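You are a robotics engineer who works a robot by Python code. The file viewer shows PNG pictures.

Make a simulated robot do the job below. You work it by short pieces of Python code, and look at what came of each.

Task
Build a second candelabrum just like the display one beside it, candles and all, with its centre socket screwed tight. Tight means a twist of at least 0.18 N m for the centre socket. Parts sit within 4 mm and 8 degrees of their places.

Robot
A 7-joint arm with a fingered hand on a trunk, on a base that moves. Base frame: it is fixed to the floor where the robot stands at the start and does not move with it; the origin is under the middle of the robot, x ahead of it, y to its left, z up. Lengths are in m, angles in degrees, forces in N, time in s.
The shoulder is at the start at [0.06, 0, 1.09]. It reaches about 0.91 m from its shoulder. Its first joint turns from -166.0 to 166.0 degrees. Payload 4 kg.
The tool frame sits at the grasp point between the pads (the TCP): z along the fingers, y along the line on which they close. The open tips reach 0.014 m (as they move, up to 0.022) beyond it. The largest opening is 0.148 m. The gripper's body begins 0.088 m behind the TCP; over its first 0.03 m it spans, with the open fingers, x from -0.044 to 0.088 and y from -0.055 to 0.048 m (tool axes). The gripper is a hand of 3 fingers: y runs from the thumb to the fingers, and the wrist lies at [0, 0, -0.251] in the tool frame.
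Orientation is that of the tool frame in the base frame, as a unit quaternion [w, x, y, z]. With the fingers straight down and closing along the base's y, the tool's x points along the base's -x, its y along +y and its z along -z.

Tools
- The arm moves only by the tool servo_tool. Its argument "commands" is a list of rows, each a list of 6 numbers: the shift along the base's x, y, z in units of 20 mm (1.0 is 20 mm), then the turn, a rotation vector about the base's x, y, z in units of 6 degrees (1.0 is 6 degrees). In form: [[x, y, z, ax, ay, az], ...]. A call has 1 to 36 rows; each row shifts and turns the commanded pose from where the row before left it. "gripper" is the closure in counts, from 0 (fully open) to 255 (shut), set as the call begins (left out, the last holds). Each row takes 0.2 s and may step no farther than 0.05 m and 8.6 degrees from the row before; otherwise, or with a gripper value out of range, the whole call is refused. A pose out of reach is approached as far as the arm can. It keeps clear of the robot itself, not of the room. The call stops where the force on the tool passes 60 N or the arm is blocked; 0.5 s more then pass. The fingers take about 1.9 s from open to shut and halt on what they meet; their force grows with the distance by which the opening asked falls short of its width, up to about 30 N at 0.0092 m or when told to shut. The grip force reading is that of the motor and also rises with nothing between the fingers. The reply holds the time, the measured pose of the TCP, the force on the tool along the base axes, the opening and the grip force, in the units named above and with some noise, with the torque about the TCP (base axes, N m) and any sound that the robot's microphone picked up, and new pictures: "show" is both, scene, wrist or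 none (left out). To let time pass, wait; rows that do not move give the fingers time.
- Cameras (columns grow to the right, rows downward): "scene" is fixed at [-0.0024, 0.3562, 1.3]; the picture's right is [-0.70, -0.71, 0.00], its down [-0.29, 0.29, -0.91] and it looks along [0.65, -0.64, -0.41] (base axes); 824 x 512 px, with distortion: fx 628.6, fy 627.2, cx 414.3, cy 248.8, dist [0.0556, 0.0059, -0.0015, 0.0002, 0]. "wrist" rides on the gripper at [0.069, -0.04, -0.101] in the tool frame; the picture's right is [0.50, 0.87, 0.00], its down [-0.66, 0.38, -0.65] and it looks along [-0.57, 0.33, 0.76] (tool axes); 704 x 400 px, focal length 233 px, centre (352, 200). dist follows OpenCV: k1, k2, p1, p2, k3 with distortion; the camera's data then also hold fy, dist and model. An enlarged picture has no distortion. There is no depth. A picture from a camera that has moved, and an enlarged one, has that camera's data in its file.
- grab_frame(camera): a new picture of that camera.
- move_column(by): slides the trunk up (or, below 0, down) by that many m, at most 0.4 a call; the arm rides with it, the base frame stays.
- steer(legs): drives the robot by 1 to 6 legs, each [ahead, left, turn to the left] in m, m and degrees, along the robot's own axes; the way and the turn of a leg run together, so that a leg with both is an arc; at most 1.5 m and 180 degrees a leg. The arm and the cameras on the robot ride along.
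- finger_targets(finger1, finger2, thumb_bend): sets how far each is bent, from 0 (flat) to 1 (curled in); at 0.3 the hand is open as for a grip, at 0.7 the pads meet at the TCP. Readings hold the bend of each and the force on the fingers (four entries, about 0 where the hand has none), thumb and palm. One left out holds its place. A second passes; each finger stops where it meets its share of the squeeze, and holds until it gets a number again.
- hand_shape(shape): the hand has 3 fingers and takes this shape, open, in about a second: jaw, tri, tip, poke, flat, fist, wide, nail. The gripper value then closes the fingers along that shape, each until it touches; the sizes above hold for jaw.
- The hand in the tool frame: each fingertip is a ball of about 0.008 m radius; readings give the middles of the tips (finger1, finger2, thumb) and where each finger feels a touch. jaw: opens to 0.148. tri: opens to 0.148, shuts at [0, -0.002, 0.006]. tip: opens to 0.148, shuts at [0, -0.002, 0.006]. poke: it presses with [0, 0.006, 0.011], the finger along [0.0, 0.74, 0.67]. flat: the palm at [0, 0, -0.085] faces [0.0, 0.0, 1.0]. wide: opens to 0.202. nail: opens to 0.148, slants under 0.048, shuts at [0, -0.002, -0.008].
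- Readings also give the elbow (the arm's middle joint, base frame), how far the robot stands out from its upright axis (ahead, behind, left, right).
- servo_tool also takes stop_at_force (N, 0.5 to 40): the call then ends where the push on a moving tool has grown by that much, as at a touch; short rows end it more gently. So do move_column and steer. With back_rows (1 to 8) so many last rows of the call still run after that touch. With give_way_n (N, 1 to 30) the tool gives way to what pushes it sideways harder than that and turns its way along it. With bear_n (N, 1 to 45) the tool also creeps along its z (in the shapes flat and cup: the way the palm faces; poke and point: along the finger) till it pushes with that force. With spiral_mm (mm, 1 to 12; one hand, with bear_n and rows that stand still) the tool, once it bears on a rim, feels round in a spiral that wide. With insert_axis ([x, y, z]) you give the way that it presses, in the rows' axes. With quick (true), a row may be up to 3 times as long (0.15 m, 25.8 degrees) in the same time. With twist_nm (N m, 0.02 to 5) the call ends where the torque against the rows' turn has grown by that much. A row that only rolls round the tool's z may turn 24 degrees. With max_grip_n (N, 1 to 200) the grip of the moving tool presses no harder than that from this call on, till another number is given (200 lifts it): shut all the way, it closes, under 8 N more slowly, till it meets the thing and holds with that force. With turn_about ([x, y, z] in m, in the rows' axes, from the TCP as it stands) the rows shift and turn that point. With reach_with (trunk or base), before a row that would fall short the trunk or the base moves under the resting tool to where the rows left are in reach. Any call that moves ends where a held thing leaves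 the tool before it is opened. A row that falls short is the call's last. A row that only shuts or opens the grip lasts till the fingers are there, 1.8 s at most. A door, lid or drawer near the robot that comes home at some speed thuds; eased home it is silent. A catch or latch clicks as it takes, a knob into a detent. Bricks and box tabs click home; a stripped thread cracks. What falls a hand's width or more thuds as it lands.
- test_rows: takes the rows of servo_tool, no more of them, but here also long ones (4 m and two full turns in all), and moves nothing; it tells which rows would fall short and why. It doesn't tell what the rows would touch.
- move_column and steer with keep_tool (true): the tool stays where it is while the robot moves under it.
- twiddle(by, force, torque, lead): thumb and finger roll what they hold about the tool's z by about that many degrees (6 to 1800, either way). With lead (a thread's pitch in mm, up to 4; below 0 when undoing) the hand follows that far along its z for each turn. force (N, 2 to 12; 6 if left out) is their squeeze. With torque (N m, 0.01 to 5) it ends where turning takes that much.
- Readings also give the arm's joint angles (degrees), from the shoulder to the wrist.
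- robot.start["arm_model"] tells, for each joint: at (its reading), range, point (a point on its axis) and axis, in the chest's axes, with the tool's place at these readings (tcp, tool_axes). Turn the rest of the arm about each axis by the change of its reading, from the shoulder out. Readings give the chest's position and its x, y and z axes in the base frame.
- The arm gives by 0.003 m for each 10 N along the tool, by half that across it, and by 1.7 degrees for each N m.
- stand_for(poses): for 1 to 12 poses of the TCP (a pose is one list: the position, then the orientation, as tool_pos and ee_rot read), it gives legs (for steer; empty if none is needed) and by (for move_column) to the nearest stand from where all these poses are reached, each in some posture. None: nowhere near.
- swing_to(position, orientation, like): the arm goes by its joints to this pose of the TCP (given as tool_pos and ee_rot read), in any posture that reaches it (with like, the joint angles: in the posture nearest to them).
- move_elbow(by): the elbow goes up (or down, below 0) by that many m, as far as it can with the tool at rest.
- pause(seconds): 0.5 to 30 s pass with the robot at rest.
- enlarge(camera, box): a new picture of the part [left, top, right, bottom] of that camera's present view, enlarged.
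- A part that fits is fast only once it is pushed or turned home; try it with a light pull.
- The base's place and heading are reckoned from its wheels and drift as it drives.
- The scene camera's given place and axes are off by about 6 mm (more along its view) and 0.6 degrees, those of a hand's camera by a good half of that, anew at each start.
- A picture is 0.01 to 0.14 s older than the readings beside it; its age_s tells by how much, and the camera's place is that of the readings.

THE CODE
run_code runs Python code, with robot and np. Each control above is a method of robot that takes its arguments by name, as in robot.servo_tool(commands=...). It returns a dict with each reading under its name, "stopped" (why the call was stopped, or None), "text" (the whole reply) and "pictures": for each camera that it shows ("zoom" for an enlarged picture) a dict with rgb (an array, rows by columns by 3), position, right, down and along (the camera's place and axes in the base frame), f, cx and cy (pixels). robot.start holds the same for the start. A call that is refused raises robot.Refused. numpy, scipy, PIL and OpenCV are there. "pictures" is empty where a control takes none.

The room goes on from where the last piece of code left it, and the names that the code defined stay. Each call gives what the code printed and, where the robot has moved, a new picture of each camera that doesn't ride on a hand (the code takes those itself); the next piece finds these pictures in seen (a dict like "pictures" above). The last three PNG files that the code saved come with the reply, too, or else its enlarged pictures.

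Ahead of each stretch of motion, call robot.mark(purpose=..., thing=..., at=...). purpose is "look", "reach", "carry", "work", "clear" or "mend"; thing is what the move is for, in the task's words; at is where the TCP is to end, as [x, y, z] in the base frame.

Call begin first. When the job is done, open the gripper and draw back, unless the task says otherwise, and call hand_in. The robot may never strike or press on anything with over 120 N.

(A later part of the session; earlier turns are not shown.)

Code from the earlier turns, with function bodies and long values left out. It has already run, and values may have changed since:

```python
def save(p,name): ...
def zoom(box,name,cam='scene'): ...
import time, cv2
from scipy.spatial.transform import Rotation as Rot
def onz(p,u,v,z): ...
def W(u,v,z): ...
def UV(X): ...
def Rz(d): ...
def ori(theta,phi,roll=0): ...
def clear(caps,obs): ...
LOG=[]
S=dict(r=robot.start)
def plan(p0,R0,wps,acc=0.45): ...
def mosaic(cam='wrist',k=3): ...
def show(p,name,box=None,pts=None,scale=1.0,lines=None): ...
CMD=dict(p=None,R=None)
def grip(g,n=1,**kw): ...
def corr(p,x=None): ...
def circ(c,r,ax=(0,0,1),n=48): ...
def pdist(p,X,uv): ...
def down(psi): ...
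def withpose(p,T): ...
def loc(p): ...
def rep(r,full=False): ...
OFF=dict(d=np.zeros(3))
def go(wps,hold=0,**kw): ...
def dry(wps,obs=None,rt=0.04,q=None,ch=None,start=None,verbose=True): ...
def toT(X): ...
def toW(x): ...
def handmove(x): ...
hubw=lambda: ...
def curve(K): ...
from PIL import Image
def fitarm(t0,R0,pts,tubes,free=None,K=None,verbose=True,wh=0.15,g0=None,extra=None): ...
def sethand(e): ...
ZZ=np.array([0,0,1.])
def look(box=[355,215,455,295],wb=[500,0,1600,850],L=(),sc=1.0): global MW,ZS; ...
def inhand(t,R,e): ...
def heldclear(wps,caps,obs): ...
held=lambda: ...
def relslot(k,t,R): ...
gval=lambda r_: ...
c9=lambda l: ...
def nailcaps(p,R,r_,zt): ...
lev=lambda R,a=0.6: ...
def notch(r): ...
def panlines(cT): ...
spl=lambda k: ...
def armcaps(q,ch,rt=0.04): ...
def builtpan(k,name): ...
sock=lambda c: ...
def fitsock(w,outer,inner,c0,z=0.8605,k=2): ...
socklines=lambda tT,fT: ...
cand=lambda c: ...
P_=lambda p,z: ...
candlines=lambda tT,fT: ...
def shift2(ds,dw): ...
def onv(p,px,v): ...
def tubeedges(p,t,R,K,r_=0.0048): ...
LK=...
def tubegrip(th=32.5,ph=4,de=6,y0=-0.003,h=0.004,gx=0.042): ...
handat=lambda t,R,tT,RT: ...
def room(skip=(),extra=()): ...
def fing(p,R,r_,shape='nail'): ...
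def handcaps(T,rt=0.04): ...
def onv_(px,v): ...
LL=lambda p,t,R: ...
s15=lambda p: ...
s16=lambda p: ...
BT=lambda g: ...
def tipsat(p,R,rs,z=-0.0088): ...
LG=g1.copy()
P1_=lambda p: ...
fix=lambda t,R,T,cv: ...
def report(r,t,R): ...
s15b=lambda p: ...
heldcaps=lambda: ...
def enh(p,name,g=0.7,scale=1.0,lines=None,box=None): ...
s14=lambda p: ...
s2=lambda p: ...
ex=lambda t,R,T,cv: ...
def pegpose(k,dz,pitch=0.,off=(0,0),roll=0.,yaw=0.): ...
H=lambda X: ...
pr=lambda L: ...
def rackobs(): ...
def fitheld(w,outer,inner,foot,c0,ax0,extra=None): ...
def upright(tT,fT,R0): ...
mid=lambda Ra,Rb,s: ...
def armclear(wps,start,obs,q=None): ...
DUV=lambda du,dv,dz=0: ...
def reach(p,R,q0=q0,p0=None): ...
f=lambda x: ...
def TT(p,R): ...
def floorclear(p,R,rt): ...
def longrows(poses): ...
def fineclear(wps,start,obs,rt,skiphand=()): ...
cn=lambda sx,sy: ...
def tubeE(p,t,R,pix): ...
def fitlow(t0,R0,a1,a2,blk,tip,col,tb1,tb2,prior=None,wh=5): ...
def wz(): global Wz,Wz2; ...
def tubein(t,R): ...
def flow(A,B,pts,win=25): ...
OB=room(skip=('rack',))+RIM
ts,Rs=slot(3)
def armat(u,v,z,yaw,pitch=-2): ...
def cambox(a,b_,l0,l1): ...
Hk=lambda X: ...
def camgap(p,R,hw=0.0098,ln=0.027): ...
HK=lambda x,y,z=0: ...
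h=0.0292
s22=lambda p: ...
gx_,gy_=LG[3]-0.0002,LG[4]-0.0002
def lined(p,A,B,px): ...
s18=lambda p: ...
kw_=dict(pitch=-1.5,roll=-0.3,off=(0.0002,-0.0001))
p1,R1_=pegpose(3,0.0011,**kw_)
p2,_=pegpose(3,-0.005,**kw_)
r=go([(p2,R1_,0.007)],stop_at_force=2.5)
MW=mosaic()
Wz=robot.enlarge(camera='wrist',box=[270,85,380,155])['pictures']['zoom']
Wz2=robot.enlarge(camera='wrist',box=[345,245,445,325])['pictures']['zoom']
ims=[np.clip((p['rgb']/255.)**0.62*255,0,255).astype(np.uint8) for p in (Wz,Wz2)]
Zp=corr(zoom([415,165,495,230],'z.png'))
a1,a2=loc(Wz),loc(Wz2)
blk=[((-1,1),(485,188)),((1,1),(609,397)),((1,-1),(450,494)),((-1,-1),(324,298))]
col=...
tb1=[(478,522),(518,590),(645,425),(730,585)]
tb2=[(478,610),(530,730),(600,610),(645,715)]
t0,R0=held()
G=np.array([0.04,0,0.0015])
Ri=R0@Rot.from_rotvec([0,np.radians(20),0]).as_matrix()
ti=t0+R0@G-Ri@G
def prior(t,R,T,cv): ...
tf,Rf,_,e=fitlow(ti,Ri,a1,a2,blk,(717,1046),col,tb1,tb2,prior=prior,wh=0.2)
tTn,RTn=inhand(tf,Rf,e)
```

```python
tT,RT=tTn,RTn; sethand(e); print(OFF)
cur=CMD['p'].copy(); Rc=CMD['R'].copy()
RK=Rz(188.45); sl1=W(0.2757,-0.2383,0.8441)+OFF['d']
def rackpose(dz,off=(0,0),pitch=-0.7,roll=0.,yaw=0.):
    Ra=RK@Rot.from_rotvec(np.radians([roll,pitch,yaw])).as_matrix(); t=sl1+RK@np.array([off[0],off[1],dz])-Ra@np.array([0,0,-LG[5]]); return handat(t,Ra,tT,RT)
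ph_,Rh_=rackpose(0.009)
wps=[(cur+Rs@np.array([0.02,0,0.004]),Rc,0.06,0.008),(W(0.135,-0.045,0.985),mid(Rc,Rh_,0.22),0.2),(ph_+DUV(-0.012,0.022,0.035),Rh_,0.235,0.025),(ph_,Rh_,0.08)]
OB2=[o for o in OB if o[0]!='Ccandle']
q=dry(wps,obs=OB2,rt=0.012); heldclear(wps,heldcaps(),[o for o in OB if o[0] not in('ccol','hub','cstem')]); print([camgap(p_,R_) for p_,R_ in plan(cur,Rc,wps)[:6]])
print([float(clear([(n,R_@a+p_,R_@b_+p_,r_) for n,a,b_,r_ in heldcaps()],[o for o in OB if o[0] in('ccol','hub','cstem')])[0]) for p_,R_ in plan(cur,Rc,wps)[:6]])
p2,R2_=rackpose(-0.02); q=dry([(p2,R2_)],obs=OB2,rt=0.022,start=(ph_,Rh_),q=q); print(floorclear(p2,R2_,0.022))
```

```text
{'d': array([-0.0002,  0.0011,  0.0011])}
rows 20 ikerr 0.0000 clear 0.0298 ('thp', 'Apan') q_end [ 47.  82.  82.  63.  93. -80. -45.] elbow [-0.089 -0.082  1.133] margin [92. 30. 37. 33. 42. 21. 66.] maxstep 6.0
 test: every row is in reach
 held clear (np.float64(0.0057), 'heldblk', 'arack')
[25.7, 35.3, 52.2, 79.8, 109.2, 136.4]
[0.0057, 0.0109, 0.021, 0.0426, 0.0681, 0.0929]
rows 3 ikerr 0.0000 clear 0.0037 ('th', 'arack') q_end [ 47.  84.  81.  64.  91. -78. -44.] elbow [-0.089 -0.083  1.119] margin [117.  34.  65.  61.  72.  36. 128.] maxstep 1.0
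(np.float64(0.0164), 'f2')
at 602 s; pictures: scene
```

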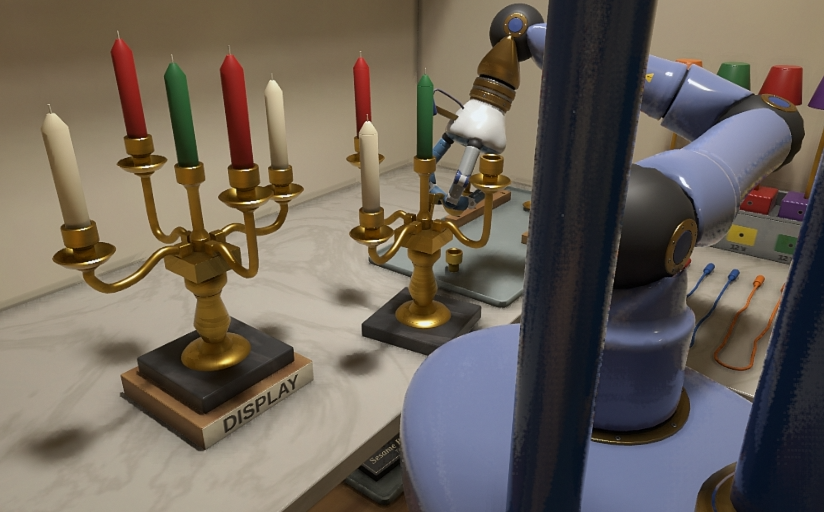

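```python
wps=[(cur+Rs@np.array([0.022,0,0.003]),Rc,0.07,0.008),(W(0.115,-0.02,0.972),mid(Rc,Rh_,0.15),0.2),(W(0.175,-0.125,0.91),mid(Rc,Rh_,0.6),0.235),(ph_+DUV(-0.008,0.012,0.012),Rh_,0.235,0.012),(ph_,Rh_,0.08)]
q=dry(wps,obs=OB2,rt=0.012)
hc=min(clear([(n,R_@a+p_,R_@b_+p_,r_) for n,a,b_,r_ in heldcaps()],[o for o in OB if o[0] not in('ccol','hub','cstem','arack')]) for p_,R_ in plan(cur,Rc,wps)); print(hc)
if hc[0]>0.015:
    robot.mark(purpose='mend',thing='last low arm back into its rack for a new grip',at=[float(x) for x in rackpose(-0.02)[0]])
    r=go(wps); print(r['finger forces'])
    MW=mosaic(); enh(loc(MW),'m2.png',g=0.7,box=[650,150,1400,1000],scale=1.5,lines=LL(loc(MW),*held()))
    ZS=corr(zoom([455,170,535,235],'z.png'))
```

```text
rows 18 ikerr 0.0000 clear 0.0307 ('thp', 'Apan') q_end [ 47.  83.  83.  63.  91. -81. -45.] elbow [-0.089 -0.082  1.129] margin [91. 30. 37. 33. 42. 21. 66.] maxstep 6.0
 test: every row is in reach
(np.float64(0.0199), 'heldblk', 'Bblk')
t 606.4 stop  | uv [ 0.236  -0.2321  0.8707] F [0.7, 0.2, -0.2] T [0.0, -0.03, 0.01] gap 0.0087 grip 1.7 ff [1.6, 0.1, 2.0, 0.0] 
  q [47.6, 83.5, 83.7, 64.1, 90.1, -80.5, -45.1] tips [[0.0125, 0.0066, -0.0076], [-0.0071, 0.0048, -0.0093], [-0.0004, -0.012, -0.0084]] touch [[0.0102, 0.0007, -0.0068], None, [0.0056, -0.0076, -0.005]]
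  cmd-meas mm [1.2 0.5 4.5] deg [-0.62 -0.12  0.89]
[1.6, 0.1, 0.1, 0.0, 2.0, 0.0]
at 606 s; pictures: scene, m2.png, z.png
```

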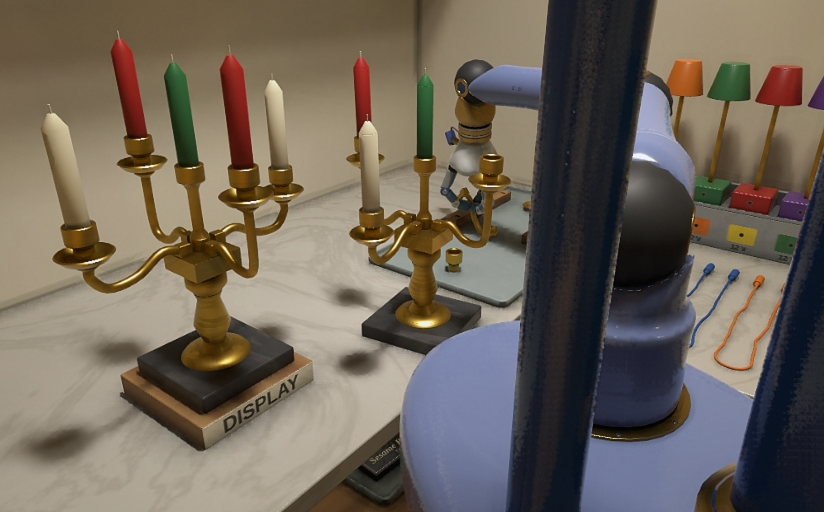

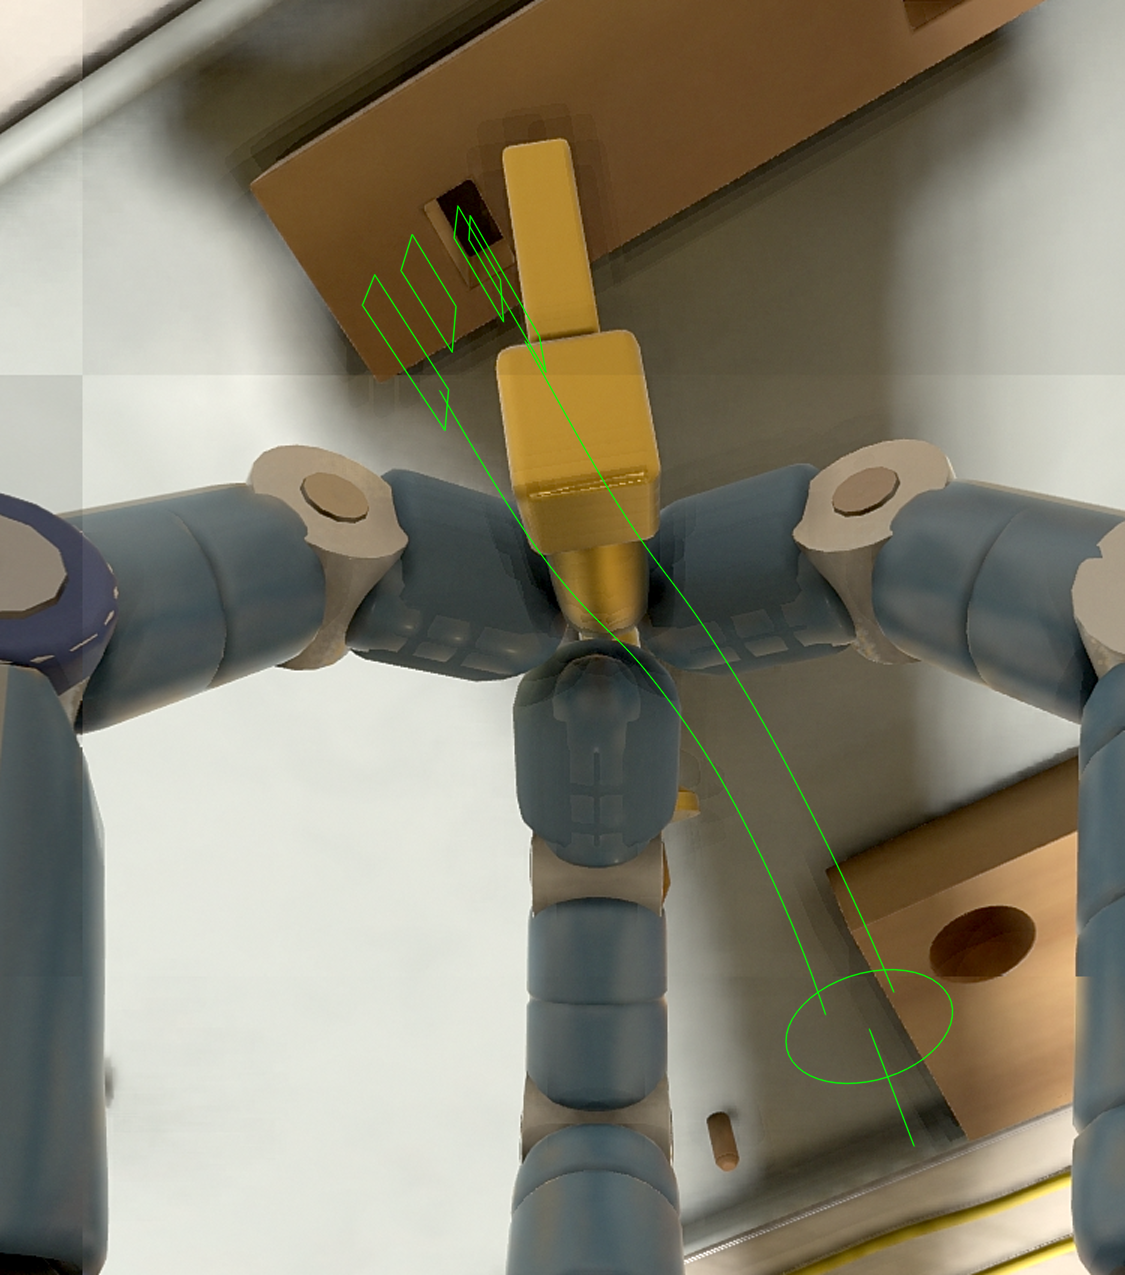

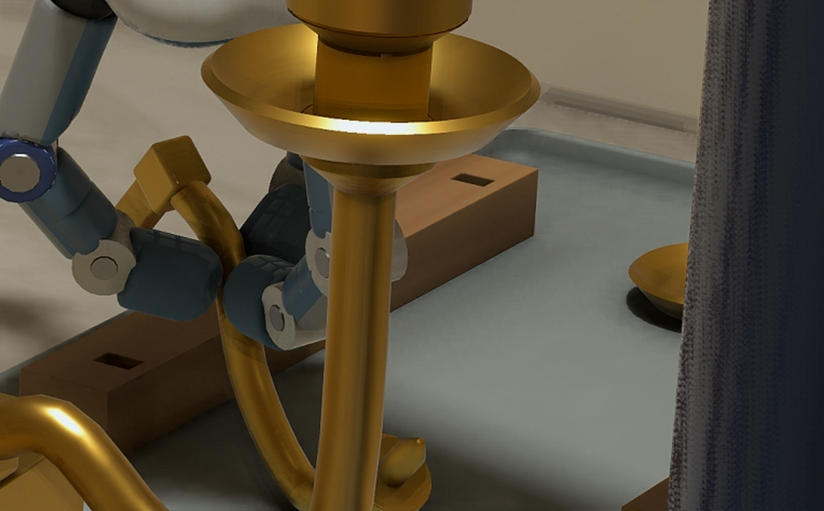

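```python
print(S['r']['text'])
last=None
for r_,p_,R_ in LOG:
    if 215<r_['time_s']<300:
        A_=Rz(-8.45)@R_; x=A_[:,0]; z=A_[:,2]
        print(r_['time_s'],UV(p_).round(3),'psi',round(np.degrees(np.arctan2(x[1],x[0]))),'lean',round(np.degrees(np.arccos(-z[2]))),'az',round(np.degrees(np.arctan2(z[1],z[0]))),r_['shape'],r_['finger_gap'],[r_['finger forces'][i] for i in (0,1,4)],np.round(np.array(r_['fingertips'])*1000).astype(int).tolist())
Zs=corr(zoom([440,175,510,250],'z.png')); enh(Zs,'z.png',g=0.7,scale=1.9)
Wz=robot.enlarge(camera='wrist',box=[290,65,410,185])['pictures']['zoom']; enh(loc(Wz),'m.png',g=0.7,scale=2.2)
```

```text
time_s: 606.4
tool_pos: [0.7401, -0.5226, 0.871]
ee_rot: [0.049, 0.908, -0.407, 0.081]
force: [0.7, 0.2, -0.2]
wrist_torque: [0.0, -0.03, 0.01]
finger_gap: 0.0087
grip_force: 1.7
shape: nail
bend: [0.72, 0.74, 0.61]
finger forces: [1.6, 0.1, 0.1, 0.0, 2.0, 0.0]
fingertips: [[0.0125, 0.0066, -0.0076], [-0.0071, 0.0048, -0.0093], [-0.0004, -0.012, -0.0084]]
touch: [[0.0102, 0.0007, -0.0068], -, [0.0056, -0.0076, -0.005]]
joint angles: [47.6, 83.5, 83.7, 64.1, 90.1, -80.5, -45.1]
elbow: [0.3939, -0.4257, 1.1271]
joints allow a turn about the tool's z of: [210.0, -120.0]
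trunk travel left (down, up): [-0.526, 0.064]
robot x, y, heading: [0.1815, -0.1044, -20.5]
stands out: [0.761, 0.338, 0.32, 0.298]
chest position: [0.1792, -0.1078, 1.0932]
chest axes: [[0.9381, -0.3463, -0.0001], [0.3463, 0.9381, 0.0001], [0.0001, -0.0001, 1.0]]
229.2 [0.099 0.113 1.069] psi 164 lean 2 az -89 tip 0.0347 [0.2, 0.0, 0.0] [[20, 12, 6], [-20, 12, 6], [1, -24, 6]]
230.4 [0.099 0.113 1.069] psi 164 lean 2 az -90 tip 0.0258 [15.0, 14.7, 14.2] [[18, 10, 5], [-17, 10, 5], [1, -18, 5]]
234.2 [0.097 0.111 1.069] psi 158 lean 1 az -109 tip 0.0254 [29.7, 26.1, 22.0] [[18, 10, 5], [-18, 4, 4], [0, -16, 4]]
235.4 [0.096 0.111 1.068] psi 158 lean 1 az -109 tip 0.0254 [30.7, 27.7, 19.8] [[18, 10, 5], [-18, 6, 5], [0, -16, 4]]
236.8 [0.098 0.113 1.069] psi 157 lean 1 az -103 tip 0.0415 [0.0, 0.1, 0.0] [[26, 14, 5], [-24, 14, 5], [0, -28, 6]]
241.3 [0.202 0.024 0.879] psi -88 lean 17 az 2 tip 0.0415 [0.1, 0.0, 0.1] [[24, 14, 5], [-24, 14, 5], [0, -28, 6]]
242.1 [0.202 0.024 0.879] psi -88 lean 17 az 1 fingers 0.0219 [0.1, 0.0, 0.0] [[14, 8, 6], [-12, 8, 6], [0, -26, 6]]
244.6 [0.214 0.025 0.842] psi -88 lean 9 az 2 fingers 0.0215 [0.8, 0.1, 0.0] [[13, 8, 6], [-12, 8, 6], [0, -26, 6]]
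245.5 [0.214 0.025 0.841] psi -88 lean 9 az 2 fingers 0.0193 [0.1, 0.0, 0.0] [[10, 6, 6], [-12, 7, 6], [0, -26, 6]]
246.4 [0.211 0.023 0.843] psi -88 lean 9 az 2 fingers 0.0193 [1.1, 0.0, 0.1] [[10, 6, 6], [-12, 7, 6], [0, -26, 6]]
247.7 [0.212 0.022 0.841] psi -88 lean 9 az 2 fingers 0.0163 [2.8, 0.2, 0.6] [[13, -1, 4], [-12, -4, 3], [0, 20, -15]]
248.6 [0.213 0.022 0.841] psi -88 lean 9 az 2 fingers 0.0 [3.6, 0.0, 0.1] [[14, -1, 4], [-12, 7, 6], [0, -4, 4]]
251.9 [ 0.223 -0.023  0.852] psi -88 lean 9 az 2 fingers 0.0082 [0.4, 0.2, 0.5] [[19, -11, 3], [-12, 8, 7], [0, 1, -1]]
252.7 [ 0.223 -0.023  0.851] psi -88 lean 9 az 3 fingers 0.0059 [0.5, 0.6, 1.2] [[19, -11, 3], [-12, 8, 6], [0, -3, 2]]
254.3 [ 0.223 -0.022  0.852] psi -88 lean 9 az 2 tip 0.046 [0.1, 0.0, 0.1] [[26, 15, 6], [-27, 16, 5], [-1, -31, 6]]
256.3 [0.243 0.026 0.853] psi -89 lean 20 az -121 tip 0.0457 [0.0, 0.0, 0.1] [[27, 16, 5], [-27, 15, 6], [-1, -31, 6]]
257.6 [0.243 0.026 0.853] psi -89 lean 19 az -120 fingers 0.0495 [0.1, 0.0, 0.0] [[45, 26, 8], [-18, 11, 6], [0, -21, 6]]
259.3 [0.242 0.028 0.84 ] psi -89 lean 19 az -120 fingers 0.0608 [0.0, 0.1, 1.9] [[55, 32, 6], [-18, 11, 6], [0, -21, 6]]
260.6 [0.24  0.027 0.839] psi -89 lean 19 az -121 fingers 0.0556 [0.1, 0.0, 0.1] [[55, 32, 6], [-11, 6, 6], [0, -13, 7]]
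262.1 [0.237 0.021 0.865] psi -89 lean 20 az -121 fingers 0.0535 [0.0, 0.3, 0.3] [[55, 32, 6], [-7, 4, 6], [0, -9, 8]]
263.9 [ 0.224 -0.002  0.895] psi -89 lean 19 az -120 fingers 0.0536 [0.1, 0.2, 0.0] [[55, 32, 6], [-8, 5, 6], [0, -10, 7]]
265.1 [ 0.224 -0.003  0.895] psi -89 lean 20 az -120 fingers 0.0362 [0.1, 0.0, 0.1] [[40, 23, 8], [-8, 5, 6], [0, -10, 7]]
265.6 [ 0.224 -0.003  0.895] psi -89 lean 20 az -120 fingers 0.0285 [0.1, 0.1, 0.0] [[33, 19, 8], [-8, 5, 6], [0, -10, 7]]
267.1 [ 0.224 -0.003  0.895] psi -89 lean 20 az -120 fingers 0.0091 [0.5, 0.6, 0.5] [[15, 9, 7], [-8, 3, 5], [0, -10, 7]]
267.6 [ 0.224 -0.003  0.895] psi -89 lean 20 az -120 tip 0.0039 [6.9, 6.1, 7.6] [[14, 9, 6], [-6, 3, 5], [1, -7, 6]]
270.1 [ 0.217 -0.022  0.934] psi -90 lean 1 az 67 tip 0.0027 [11.6, 8.6, 9.7] [[14, 9, 6], [-5, 3, 4], [-1, -6, 6]]
273.5 [0.007 0.112 1.073] psi -62 lean 5 az -113 tip 0.0024 [13.1, 8.4, 9.3] [[14, 8, 6], [-4, 3, 5], [-1, -6, 6]]
275.2 [0.004 0.111 1.059] psi -63 lean 5 az -85 tip 0.0026 [13.2, 8.5, 9.9] [[14, 10, 5], [-4, 3, 5], [-1, -6, 6]]
276.5 [0.005 0.111 1.054] psi -63 lean 5 az -85 tip 0.0044 [13.3, 8.9, 8.7] [[14, 8, 5], [-4, 4, 4], [1, -6, 5]]
278.0 [0.002 0.11  1.046] psi -63 lean 5 az -85 tip 0.0037 [13.2, 8.3, 8.5] [[14, 9, 5], [-4, 4, 4], [0, -6, 6]]
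279.8 [0.005 0.109 1.039] psi -63 lean 5 az -85 tip 0.0035 [13.3, 8.4, 8.5] [[14, 9, 5], [-4, 4, 5], [0, -6, 6]]
281.4 [0.007 0.111 1.039] psi -63 lean 5 az -86 tip 0.0451 [0.0, 0.0, 0.1] [[28, 16, 6], [-26, 16, 6], [0, -30, 6]]
284.3 [ 0.024 -0.029  0.865] psi -117 lean 10 az -25 tip 0.0451 [0.0, 0.0, 0.0] [[26, 15, 6], [-26, 16, 6], [0, -30, 6]]
285.3 [ 0.024 -0.029  0.865] psi -117 lean 10 az -25 fingers 0.0517 [0.0, 0.1, 0.0] [[18, 10, 6], [-18, 10, 6], [1, -54, 5]]
287.1 [ 0.02  -0.022  0.839] psi -117 lean 10 az -24 fingers 0.0516 [0.1, 0.0, 0.0] [[18, 10, 6], [-18, 10, 6], [1, -54, 5]]
288.0 [ 0.02  -0.022  0.839] psi -117 lean 10 az -25 fingers 0.0458 [0.0, 0.0, 0.1] [[11, 6, 6], [-12, 8, 5], [1, -54, 5]]
290.8 [ 0.052 -0.039  0.896] psi -117 lean 10 az -25 fingers 0.0453 [0.1, 0.2, 0.1] [[9, 5, 6], [-11, 7, 5], [1, -54, 5]]
292.2 [ 0.052 -0.039  0.896] psi -117 lean 10 az -25 fingers 0.0207 [0.0, 0.1, 0.1] [[10, 6, 6], [-11, 5, 7], [0, -28, 8]]
292.7 [ 0.052 -0.039  0.896] psi -117 lean 10 az -25 fingers 0.0092 [0.1, 0.2, 0.0] [[10, 6, 6], [-11, 5, 7], [0, -16, 6]]
293.7 [ 0.052 -0.039  0.896] psi -117 lean 10 az -26 tip 0.0082 [9.3, 9.1, 10.6] [[9, 5, 6], [-7, 5, 6], [0, -13, 5]]
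298.6 [0.196 0.126 1.074] psi 170 lean 3 az 103 tip 0.0074 [9.6, 8.5, 12.3] [[8, 4, 5], [-7, 5, 6], [0, -13, 6]]
299.6 [0.19  0.128 1.064] psi 169 lean 3 az 114 tip 0.0075 [9.4, 8.5, 12.7] [[8, 4, 5], [-7, 5, 6], [0, -13, 6]]
at 606 s; pictures: z.png, m.png
```

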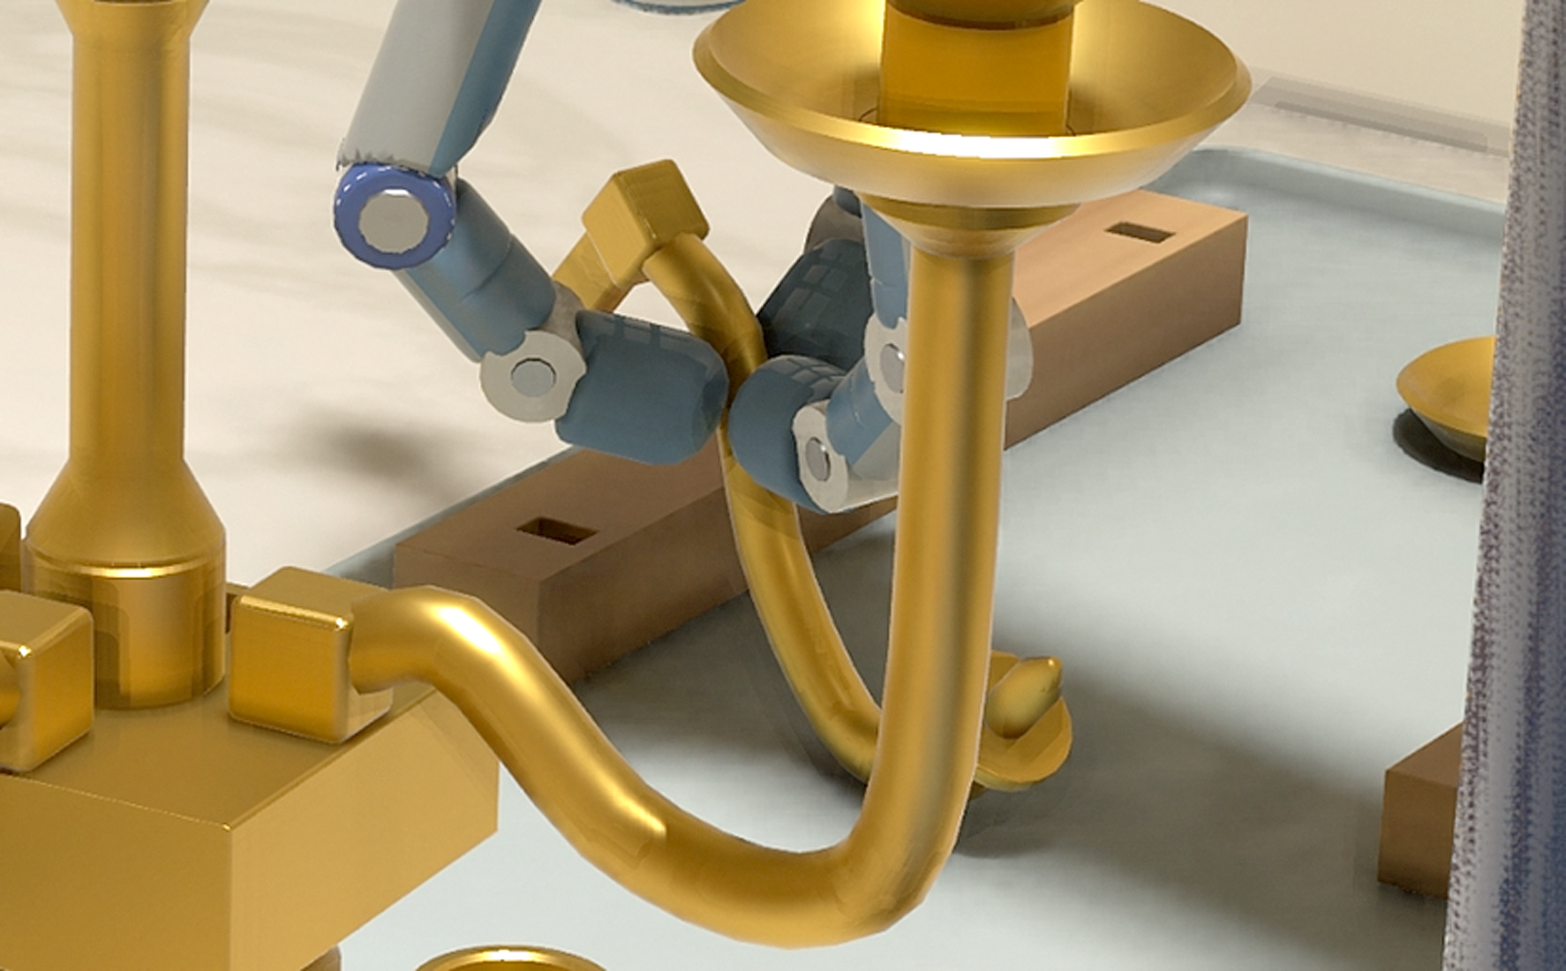

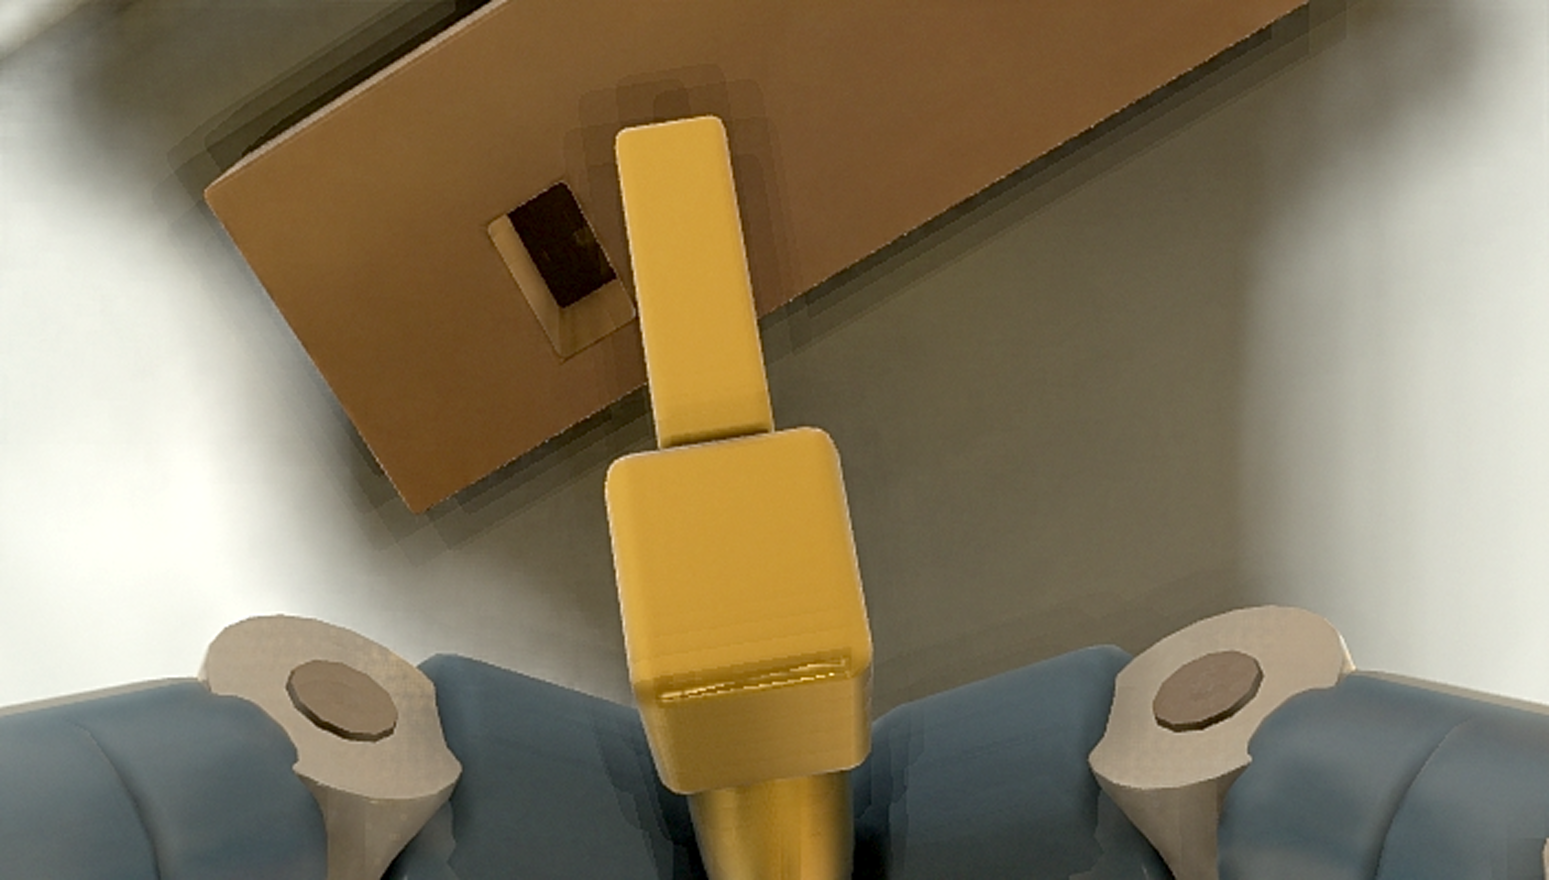

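```python
a1=loc(Wz); s19=lambda p:np.array(p,float)/1.9
Ri=Rz(188.45-25)@Rot.from_rotvec([0,np.radians(50),0]).as_matrix(); G=np.array([0.036,0,0.004]); ti=toW([0.006,-0.003,-0.006])-Ri@G
px,py=LG[3]-0.0002,LG[4]-0.0002; bx0=LG[11]-LG[0]+0.0003; by=LG[1]-0.0003
pts=[(a1,(-px,-py,-LG[5]),s22((615,131))),(a1,(-px,py,-LG[5]),s22((720,115))),(a1,(bx0,-by,0),s22((606,461))),(a1,(bx0,by,0),s22((830,426))),(a1,(LG[11]+LG[0]-0.0003,-by,LG[2]-0.0002),s22((668,797))),(a1,(LG[11]+LG[0]-0.0003,by,LG[2]-0.0002),s22((871,763))),
     (Zs,(LG[6],0,LG[7]),s19((1050,664))),(Zs,(bx0,-by,LG[2]-0.0003),s19((614,174))),(Zs,(bx0,by,LG[2]-0.0003),s19((668,160))),(Zs,(bx0,-by,0),s19((583,219)))]
def extra(t,R,T,cv):
    o=[tubeE(Zs,t,R,s19([(725,470),(740,560),(790,680),(840,765),(800,520),(830,620),(870,695),(755,315)]))]
    RKp=lambda x,y:sl1+RK@np.array([x,y,0])
    o+=[pdist(cv(a1),RKp(x,y),s22(p_))*0.3 for (x,y),p_ in (((-0.005,-0.0035),(486,228)),((-0.005,0.0035),(566,180)),((0.005,0.0035),(636,316)),((0.005,-0.0035),(560,361)))]
    return np.concatenate(o)
tf,Rf,_,e=fitarm(ti,Ri,pts,[],K=LK,g0=LG,wh=0.15,extra=extra)
def lowest(t,R):
    C=curve(LK)@R.T+t; col=circ(t+R@[LG[6],0,LG[9]-0.003],0.0108,R[:,2]); k=C[:,2].argmin()
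    print('lowest: tube',UV(C[k]-ZZ*0.0048).round(4),'x',curve(LK)[k,0].round(4),'collar',col[:,2].min().round(4),'peg',(t+R@[LG[3],0,-LG[5]])[2].round(4))
lowest(tf,Rf); tTn,RTn=inhand(tf,Rf,e)
print('pitch',np.degrees(np.arcsin(-Rf[2,0])),'side tilt',np.degrees(np.arcsin(Rf[2,1])),'heading of x (uv)',np.degrees(np.arctan2(*(Rz(-8.45)@Rf[:,0])[[1,0]])))
T=handmove(e); 
enh(Zs,'z.png',g=0.7,scale=1.6,lines=LL(Zs,tf,Rf)); enh(withpose(MW,T),'m.png',g=0.7,box=[750,200,1350,800],scale=1.6,lines=LL(withpose(MW,T),tf,Rf))
```

```text
arm [ 0.2673 -0.2445  0.8919] axes(uv)
 [[-0.728 -0.346 -0.592]
 [ 0.226 -0.936  0.269]
 [-0.648  0.062  0.76 ]] 
 hand err [-2.3  0.7 -4.3] [ 0.23 -0.24 -0.17] g [  6.6   5.6  12.8   4.6   3.1  20.1 100.7  40.1   4.8  23.2  11.1   1.1] 
 res [ 0.3  0.2  0.5  0.1  0.2 -0.  -0.5  0.1  0.4 -0.2 -0.3  0.1  0.4 -0.1 -0.2  0.   0.1 -0.2 -0.2 -0.1 -0.1  0.3 -0.4  0.5  0.4  0.3  0.4  0.5 -0.6 -0.1 -0.5
 -0.2 -0.5 -0.3 -0.6 -0.3]
lowest: tube [ 0.2038 -0.2253  0.8235] x 0.0917 collar 0.835 peg 0.8736
in tool t [ 0.0322 -0.0199 -0.0166] axes
 [[-0.684  0.612 -0.398]
 [ 0.49   0.789  0.37 ]
 [ 0.54   0.058 -0.84 ]] tilt in hand 32.9 tilt world 40.6 tips in arm [[0.0313, 0.0094, 0.0101], [0.0429, -0.0041, 0.0187], [0.0306, -0.0132, 0.009]]
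pitch 40.35779991572489 side tilt 3.5329895721917217 heading of x (uv) 162.75463250255575
at 606 s; pictures: z.png, m.png
```

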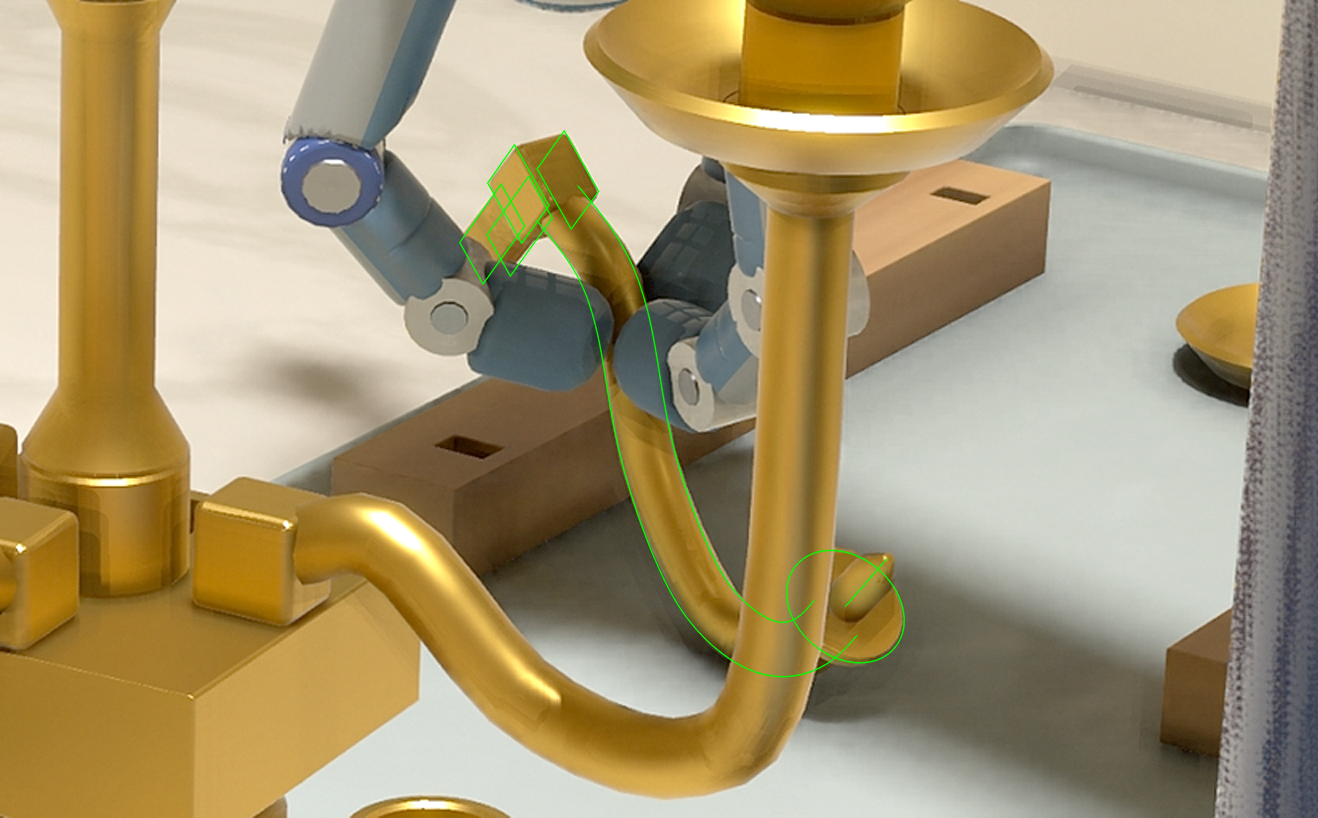

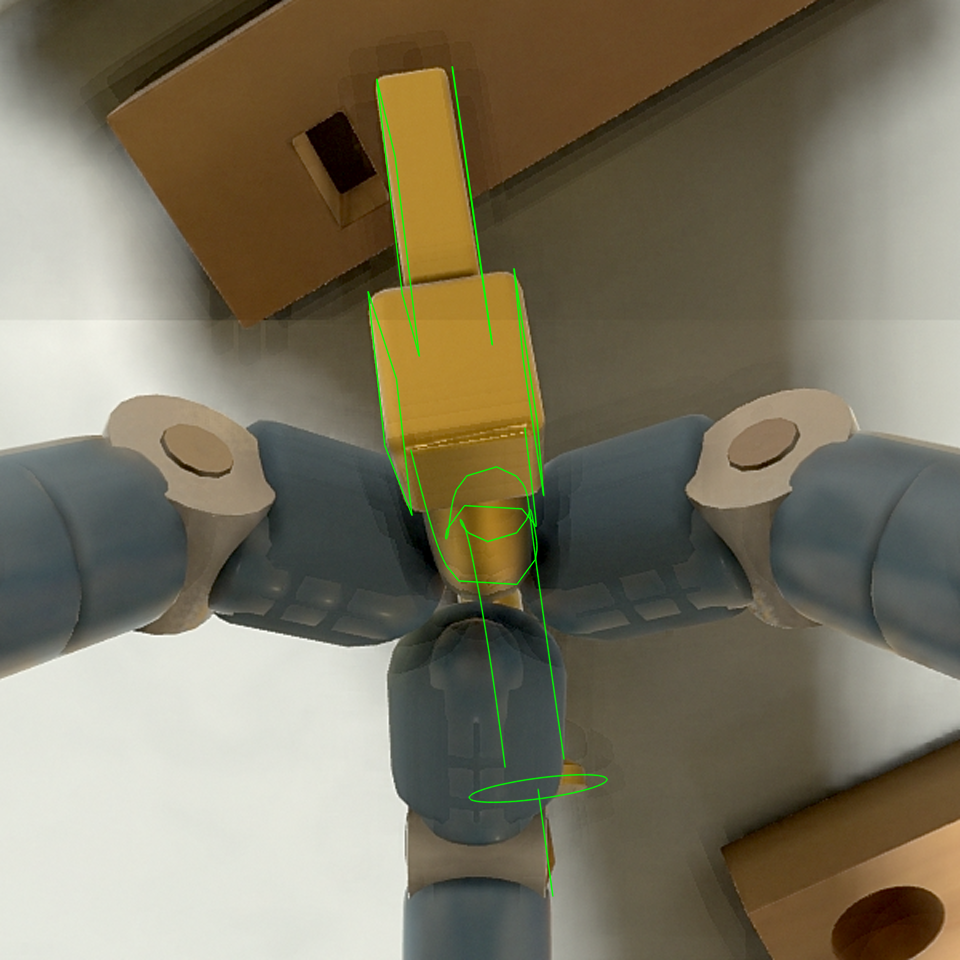

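```python
tT,RT=tTn,RTn; sethand(e); print(OFF, UV(sl1))
a1=loc(Wz)
ra=onz(a1,*s22((205,192)),sl1[2]); rb=onz(a1,*s22((418,514)),sl1[2]); rc=onz(a1,*s22((1305,3)),sl1[2]); print(UV(ra),UV(rb),UV(rc))
for px_ in ((395,545),(543,580),(541,690),(1247,213),(1243,322)):
    print(px_,[UV(onz(Zs,*s19(px_),z)).round(4).tolist() for z in (0.8237,0.8445)])
t0,R0=held(); lowest(t0,R0)
Pm=np.array([0.0305,0,0.0076]); PT=toT(t0+R0@Pm); print('pinch in tool',PT*1000,'world',UV(t0+R0@Pm))
A_=Rz(-8.45)@CMD['R']; print('hand psi',np.degrees(np.arctan2(A_[1,0],A_[0,0])),'z',A_[:,2])
```

```text
{'d': array([-0.0018,  0.0015, -0.0015])} [ 0.2757 -0.2372  0.8452]
[ 0.2911 -0.2194  0.8452] [ 0.2648 -0.219   0.8452] [ 0.2636 -0.2936  0.8452]
(395, 545) [[0.3202, -0.2626, 0.8237], [0.2902, -0.2182, 0.8445]]
(543, 580) [[0.2929, -0.2645, 0.8237], [0.2641, -0.22, 0.8445]]
(541, 690) [[0.2675, -0.2258, 0.8237], [0.2398, -0.1829, 0.8445]]
(1247, 213) [[0.2932, -0.4929, 0.8237], [0.2644, -0.4383, 0.8445]]
(1243, 322) [[0.2651, -0.4412, 0.8237], [0.2376, -0.3889, 0.8445]]
lowest: tube [ 0.2038 -0.2253  0.8235] x 0.0917 collar 0.835 peg 0.8736
pinch in tool [ 8.3168 -2.1743 -6.4824] world [ 0.2406 -0.2356  0.8779]
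hand psi -57.96094703254627 z [ 0.0842 -0.1579 -0.9839]
at 606 s; pictures: none, as the robot has not moved
```

```python
import inspect
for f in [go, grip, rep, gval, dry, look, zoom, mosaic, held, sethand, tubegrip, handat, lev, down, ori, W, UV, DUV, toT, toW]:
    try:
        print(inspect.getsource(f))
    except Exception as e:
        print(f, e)
```

```text
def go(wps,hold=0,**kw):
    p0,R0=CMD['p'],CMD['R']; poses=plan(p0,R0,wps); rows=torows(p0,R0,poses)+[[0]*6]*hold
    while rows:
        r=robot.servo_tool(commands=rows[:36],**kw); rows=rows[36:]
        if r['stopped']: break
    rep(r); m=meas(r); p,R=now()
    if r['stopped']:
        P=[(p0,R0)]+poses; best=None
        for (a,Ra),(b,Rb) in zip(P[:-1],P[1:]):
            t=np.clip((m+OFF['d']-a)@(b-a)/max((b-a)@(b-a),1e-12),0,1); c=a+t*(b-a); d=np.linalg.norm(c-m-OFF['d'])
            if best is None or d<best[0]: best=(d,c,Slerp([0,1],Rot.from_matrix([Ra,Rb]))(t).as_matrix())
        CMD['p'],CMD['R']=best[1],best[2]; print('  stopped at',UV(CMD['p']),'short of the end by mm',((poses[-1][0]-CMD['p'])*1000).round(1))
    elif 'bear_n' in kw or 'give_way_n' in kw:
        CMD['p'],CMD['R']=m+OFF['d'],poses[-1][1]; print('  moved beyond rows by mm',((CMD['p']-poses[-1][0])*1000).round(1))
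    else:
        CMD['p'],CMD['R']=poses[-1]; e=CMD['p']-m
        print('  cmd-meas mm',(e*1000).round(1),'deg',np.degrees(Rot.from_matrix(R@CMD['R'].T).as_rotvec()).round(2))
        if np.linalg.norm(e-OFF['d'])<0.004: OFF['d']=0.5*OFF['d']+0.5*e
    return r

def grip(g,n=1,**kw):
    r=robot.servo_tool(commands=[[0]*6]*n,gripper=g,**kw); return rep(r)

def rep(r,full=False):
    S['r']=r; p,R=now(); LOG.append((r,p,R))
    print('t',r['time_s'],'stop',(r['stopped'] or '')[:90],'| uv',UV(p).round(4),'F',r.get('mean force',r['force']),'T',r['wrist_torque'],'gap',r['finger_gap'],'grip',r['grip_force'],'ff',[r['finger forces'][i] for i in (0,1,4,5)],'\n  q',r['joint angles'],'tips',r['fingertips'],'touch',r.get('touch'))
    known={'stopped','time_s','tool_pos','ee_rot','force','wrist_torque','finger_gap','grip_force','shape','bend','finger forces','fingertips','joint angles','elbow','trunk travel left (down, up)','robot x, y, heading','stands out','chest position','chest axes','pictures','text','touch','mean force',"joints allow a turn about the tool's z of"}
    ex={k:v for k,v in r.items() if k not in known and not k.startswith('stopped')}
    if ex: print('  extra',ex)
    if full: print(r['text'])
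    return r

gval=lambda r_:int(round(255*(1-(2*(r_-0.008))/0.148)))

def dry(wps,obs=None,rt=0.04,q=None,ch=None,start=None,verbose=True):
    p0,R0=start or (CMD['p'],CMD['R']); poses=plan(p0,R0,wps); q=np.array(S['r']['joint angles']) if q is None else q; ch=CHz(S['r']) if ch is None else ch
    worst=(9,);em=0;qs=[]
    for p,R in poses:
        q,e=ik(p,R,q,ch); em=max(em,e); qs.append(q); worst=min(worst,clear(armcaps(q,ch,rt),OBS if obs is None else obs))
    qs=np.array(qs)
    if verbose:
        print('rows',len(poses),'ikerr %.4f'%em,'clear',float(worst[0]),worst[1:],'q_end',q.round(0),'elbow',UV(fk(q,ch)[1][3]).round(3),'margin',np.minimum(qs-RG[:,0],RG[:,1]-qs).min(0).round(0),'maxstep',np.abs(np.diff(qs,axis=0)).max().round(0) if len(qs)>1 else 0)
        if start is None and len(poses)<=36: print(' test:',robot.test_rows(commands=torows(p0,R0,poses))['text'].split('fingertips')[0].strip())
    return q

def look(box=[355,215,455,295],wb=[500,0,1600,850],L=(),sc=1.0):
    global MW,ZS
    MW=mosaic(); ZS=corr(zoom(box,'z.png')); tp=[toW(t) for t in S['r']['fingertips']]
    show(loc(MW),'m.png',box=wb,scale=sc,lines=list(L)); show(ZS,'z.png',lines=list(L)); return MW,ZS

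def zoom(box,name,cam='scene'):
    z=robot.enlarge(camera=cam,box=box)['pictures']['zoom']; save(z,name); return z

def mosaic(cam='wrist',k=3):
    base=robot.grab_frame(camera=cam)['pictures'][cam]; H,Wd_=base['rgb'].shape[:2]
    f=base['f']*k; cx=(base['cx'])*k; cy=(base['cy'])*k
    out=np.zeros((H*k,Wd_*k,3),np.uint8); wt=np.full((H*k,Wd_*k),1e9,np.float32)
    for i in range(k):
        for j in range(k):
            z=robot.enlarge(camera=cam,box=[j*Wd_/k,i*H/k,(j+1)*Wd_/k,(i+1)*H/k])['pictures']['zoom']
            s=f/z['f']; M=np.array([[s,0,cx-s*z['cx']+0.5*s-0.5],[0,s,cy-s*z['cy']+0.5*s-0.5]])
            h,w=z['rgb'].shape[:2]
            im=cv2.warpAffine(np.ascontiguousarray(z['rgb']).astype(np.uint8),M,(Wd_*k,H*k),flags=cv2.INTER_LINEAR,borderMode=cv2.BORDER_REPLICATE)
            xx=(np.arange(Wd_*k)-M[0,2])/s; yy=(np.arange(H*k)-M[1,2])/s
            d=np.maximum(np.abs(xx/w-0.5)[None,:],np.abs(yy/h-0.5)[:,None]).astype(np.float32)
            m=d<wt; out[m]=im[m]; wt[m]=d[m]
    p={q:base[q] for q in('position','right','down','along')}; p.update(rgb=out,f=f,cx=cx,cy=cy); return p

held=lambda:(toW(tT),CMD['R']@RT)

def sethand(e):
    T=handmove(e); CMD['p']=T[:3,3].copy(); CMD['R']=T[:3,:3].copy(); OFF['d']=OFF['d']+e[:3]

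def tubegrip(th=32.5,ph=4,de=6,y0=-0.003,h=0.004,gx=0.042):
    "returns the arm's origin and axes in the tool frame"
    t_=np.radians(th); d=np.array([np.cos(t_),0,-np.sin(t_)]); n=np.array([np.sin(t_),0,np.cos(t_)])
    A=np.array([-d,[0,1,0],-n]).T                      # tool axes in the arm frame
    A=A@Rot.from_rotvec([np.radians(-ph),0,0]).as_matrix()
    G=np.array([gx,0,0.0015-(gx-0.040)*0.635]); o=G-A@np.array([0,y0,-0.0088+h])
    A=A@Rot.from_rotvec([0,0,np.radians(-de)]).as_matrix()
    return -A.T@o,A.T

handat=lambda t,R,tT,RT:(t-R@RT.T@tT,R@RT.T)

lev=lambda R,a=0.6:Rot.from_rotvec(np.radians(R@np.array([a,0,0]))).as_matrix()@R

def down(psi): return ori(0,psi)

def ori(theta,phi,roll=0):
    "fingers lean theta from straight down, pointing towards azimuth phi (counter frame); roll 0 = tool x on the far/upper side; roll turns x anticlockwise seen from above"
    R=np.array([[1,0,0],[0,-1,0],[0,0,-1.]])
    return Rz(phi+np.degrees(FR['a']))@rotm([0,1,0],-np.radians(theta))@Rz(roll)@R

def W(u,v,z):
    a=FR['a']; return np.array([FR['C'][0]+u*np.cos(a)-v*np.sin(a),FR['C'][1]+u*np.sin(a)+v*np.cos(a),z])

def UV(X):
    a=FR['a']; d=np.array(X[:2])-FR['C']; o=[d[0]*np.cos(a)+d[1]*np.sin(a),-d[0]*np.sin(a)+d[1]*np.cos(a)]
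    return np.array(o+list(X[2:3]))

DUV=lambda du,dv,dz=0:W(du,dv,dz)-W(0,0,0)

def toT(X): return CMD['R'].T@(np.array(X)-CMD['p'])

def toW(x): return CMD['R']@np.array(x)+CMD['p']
at 606 s; pictures: none, as the robot has not moved
```

```python
sc=robot.grab_frame(camera='scene')['pictures']['scene']; save(sc,'sc.png')
MW=mosaic(); 
t,R=held()
print(UV(t),UV(CMD['p']))
show(loc(MW),'m.png',box=[0,0,2112,1200],scale=0.7,lines=LL(t,R) if callable(LL) else [])
```

```text
[ 0.2673 -0.2445  0.8919] [ 0.2349 -0.2308  0.8701]
Traceback (most recent call last):
  File "code361", line 5, in <module>
    show(loc(MW),'m.png',box=[0,0,2112,1200],scale=0.7,lines=LL(t,R) if callable(LL) else [])
                                                             ~~^^^^^
TypeError: <lambda>() missing 1 required positional argument: 'R'
at 606 s; pictures: sc.png
```

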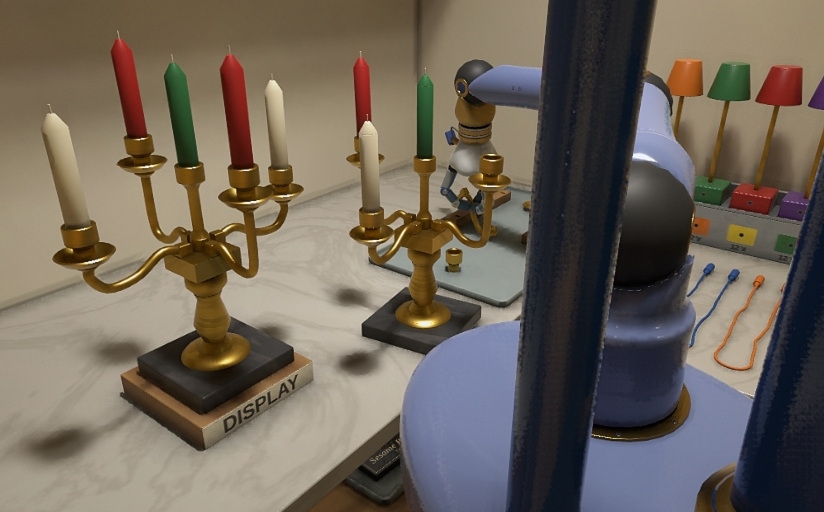

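```python
p=loc(MW)
show(p,'m.png',box=[0,0,2112,1200],scale=0.7,lines=LL(p,t,R))
ZS=corr(zoom([425,165,525,265],'z.png')); show(ZS,'z.png',lines=LL(ZS,t,R))
print(S['r']['text'])
```

```text
time_s: 606.4
tool_pos: [0.7401, -0.5226, 0.871]
ee_rot: [0.049, 0.908, -0.407, 0.081]
force: [0.7, 0.2, -0.2]
wrist_torque: [0.0, -0.03, 0.01]
finger_gap: 0.0087
grip_force: 1.7
shape: nail
bend: [0.72, 0.74, 0.61]
finger forces: [1.6, 0.1, 0.1, 0.0, 2.0, 0.0]
fingertips: [[0.0125, 0.0066, -0.0076], [-0.0071, 0.0048, -0.0093], [-0.0004, -0.012, -0.0084]]
touch: [[0.0102, 0.0007, -0.0068], -, [0.0056, -0.0076, -0.005]]
joint angles: [47.6, 83.5, 83.7, 64.1, 90.1, -80.5, -45.1]
elbow: [0.3939, -0.4257, 1.1271]
joints allow a turn about the tool's z of: [210.0, -120.0]
trunk travel left (down, up): [-0.526, 0.064]
robot x, y, heading: [0.1815, -0.1044, -20.5]
stands out: [0.761, 0.338, 0.32, 0.298]
chest position: [0.1792, -0.1078, 1.0932]
chest axes: [[0.9381, -0.3463, -0.0001], [0.3463, 0.9381, 0.0001], [0.0001, -0.0001, 1.0]]
at 606 s; pictures: m.png, z.png
```

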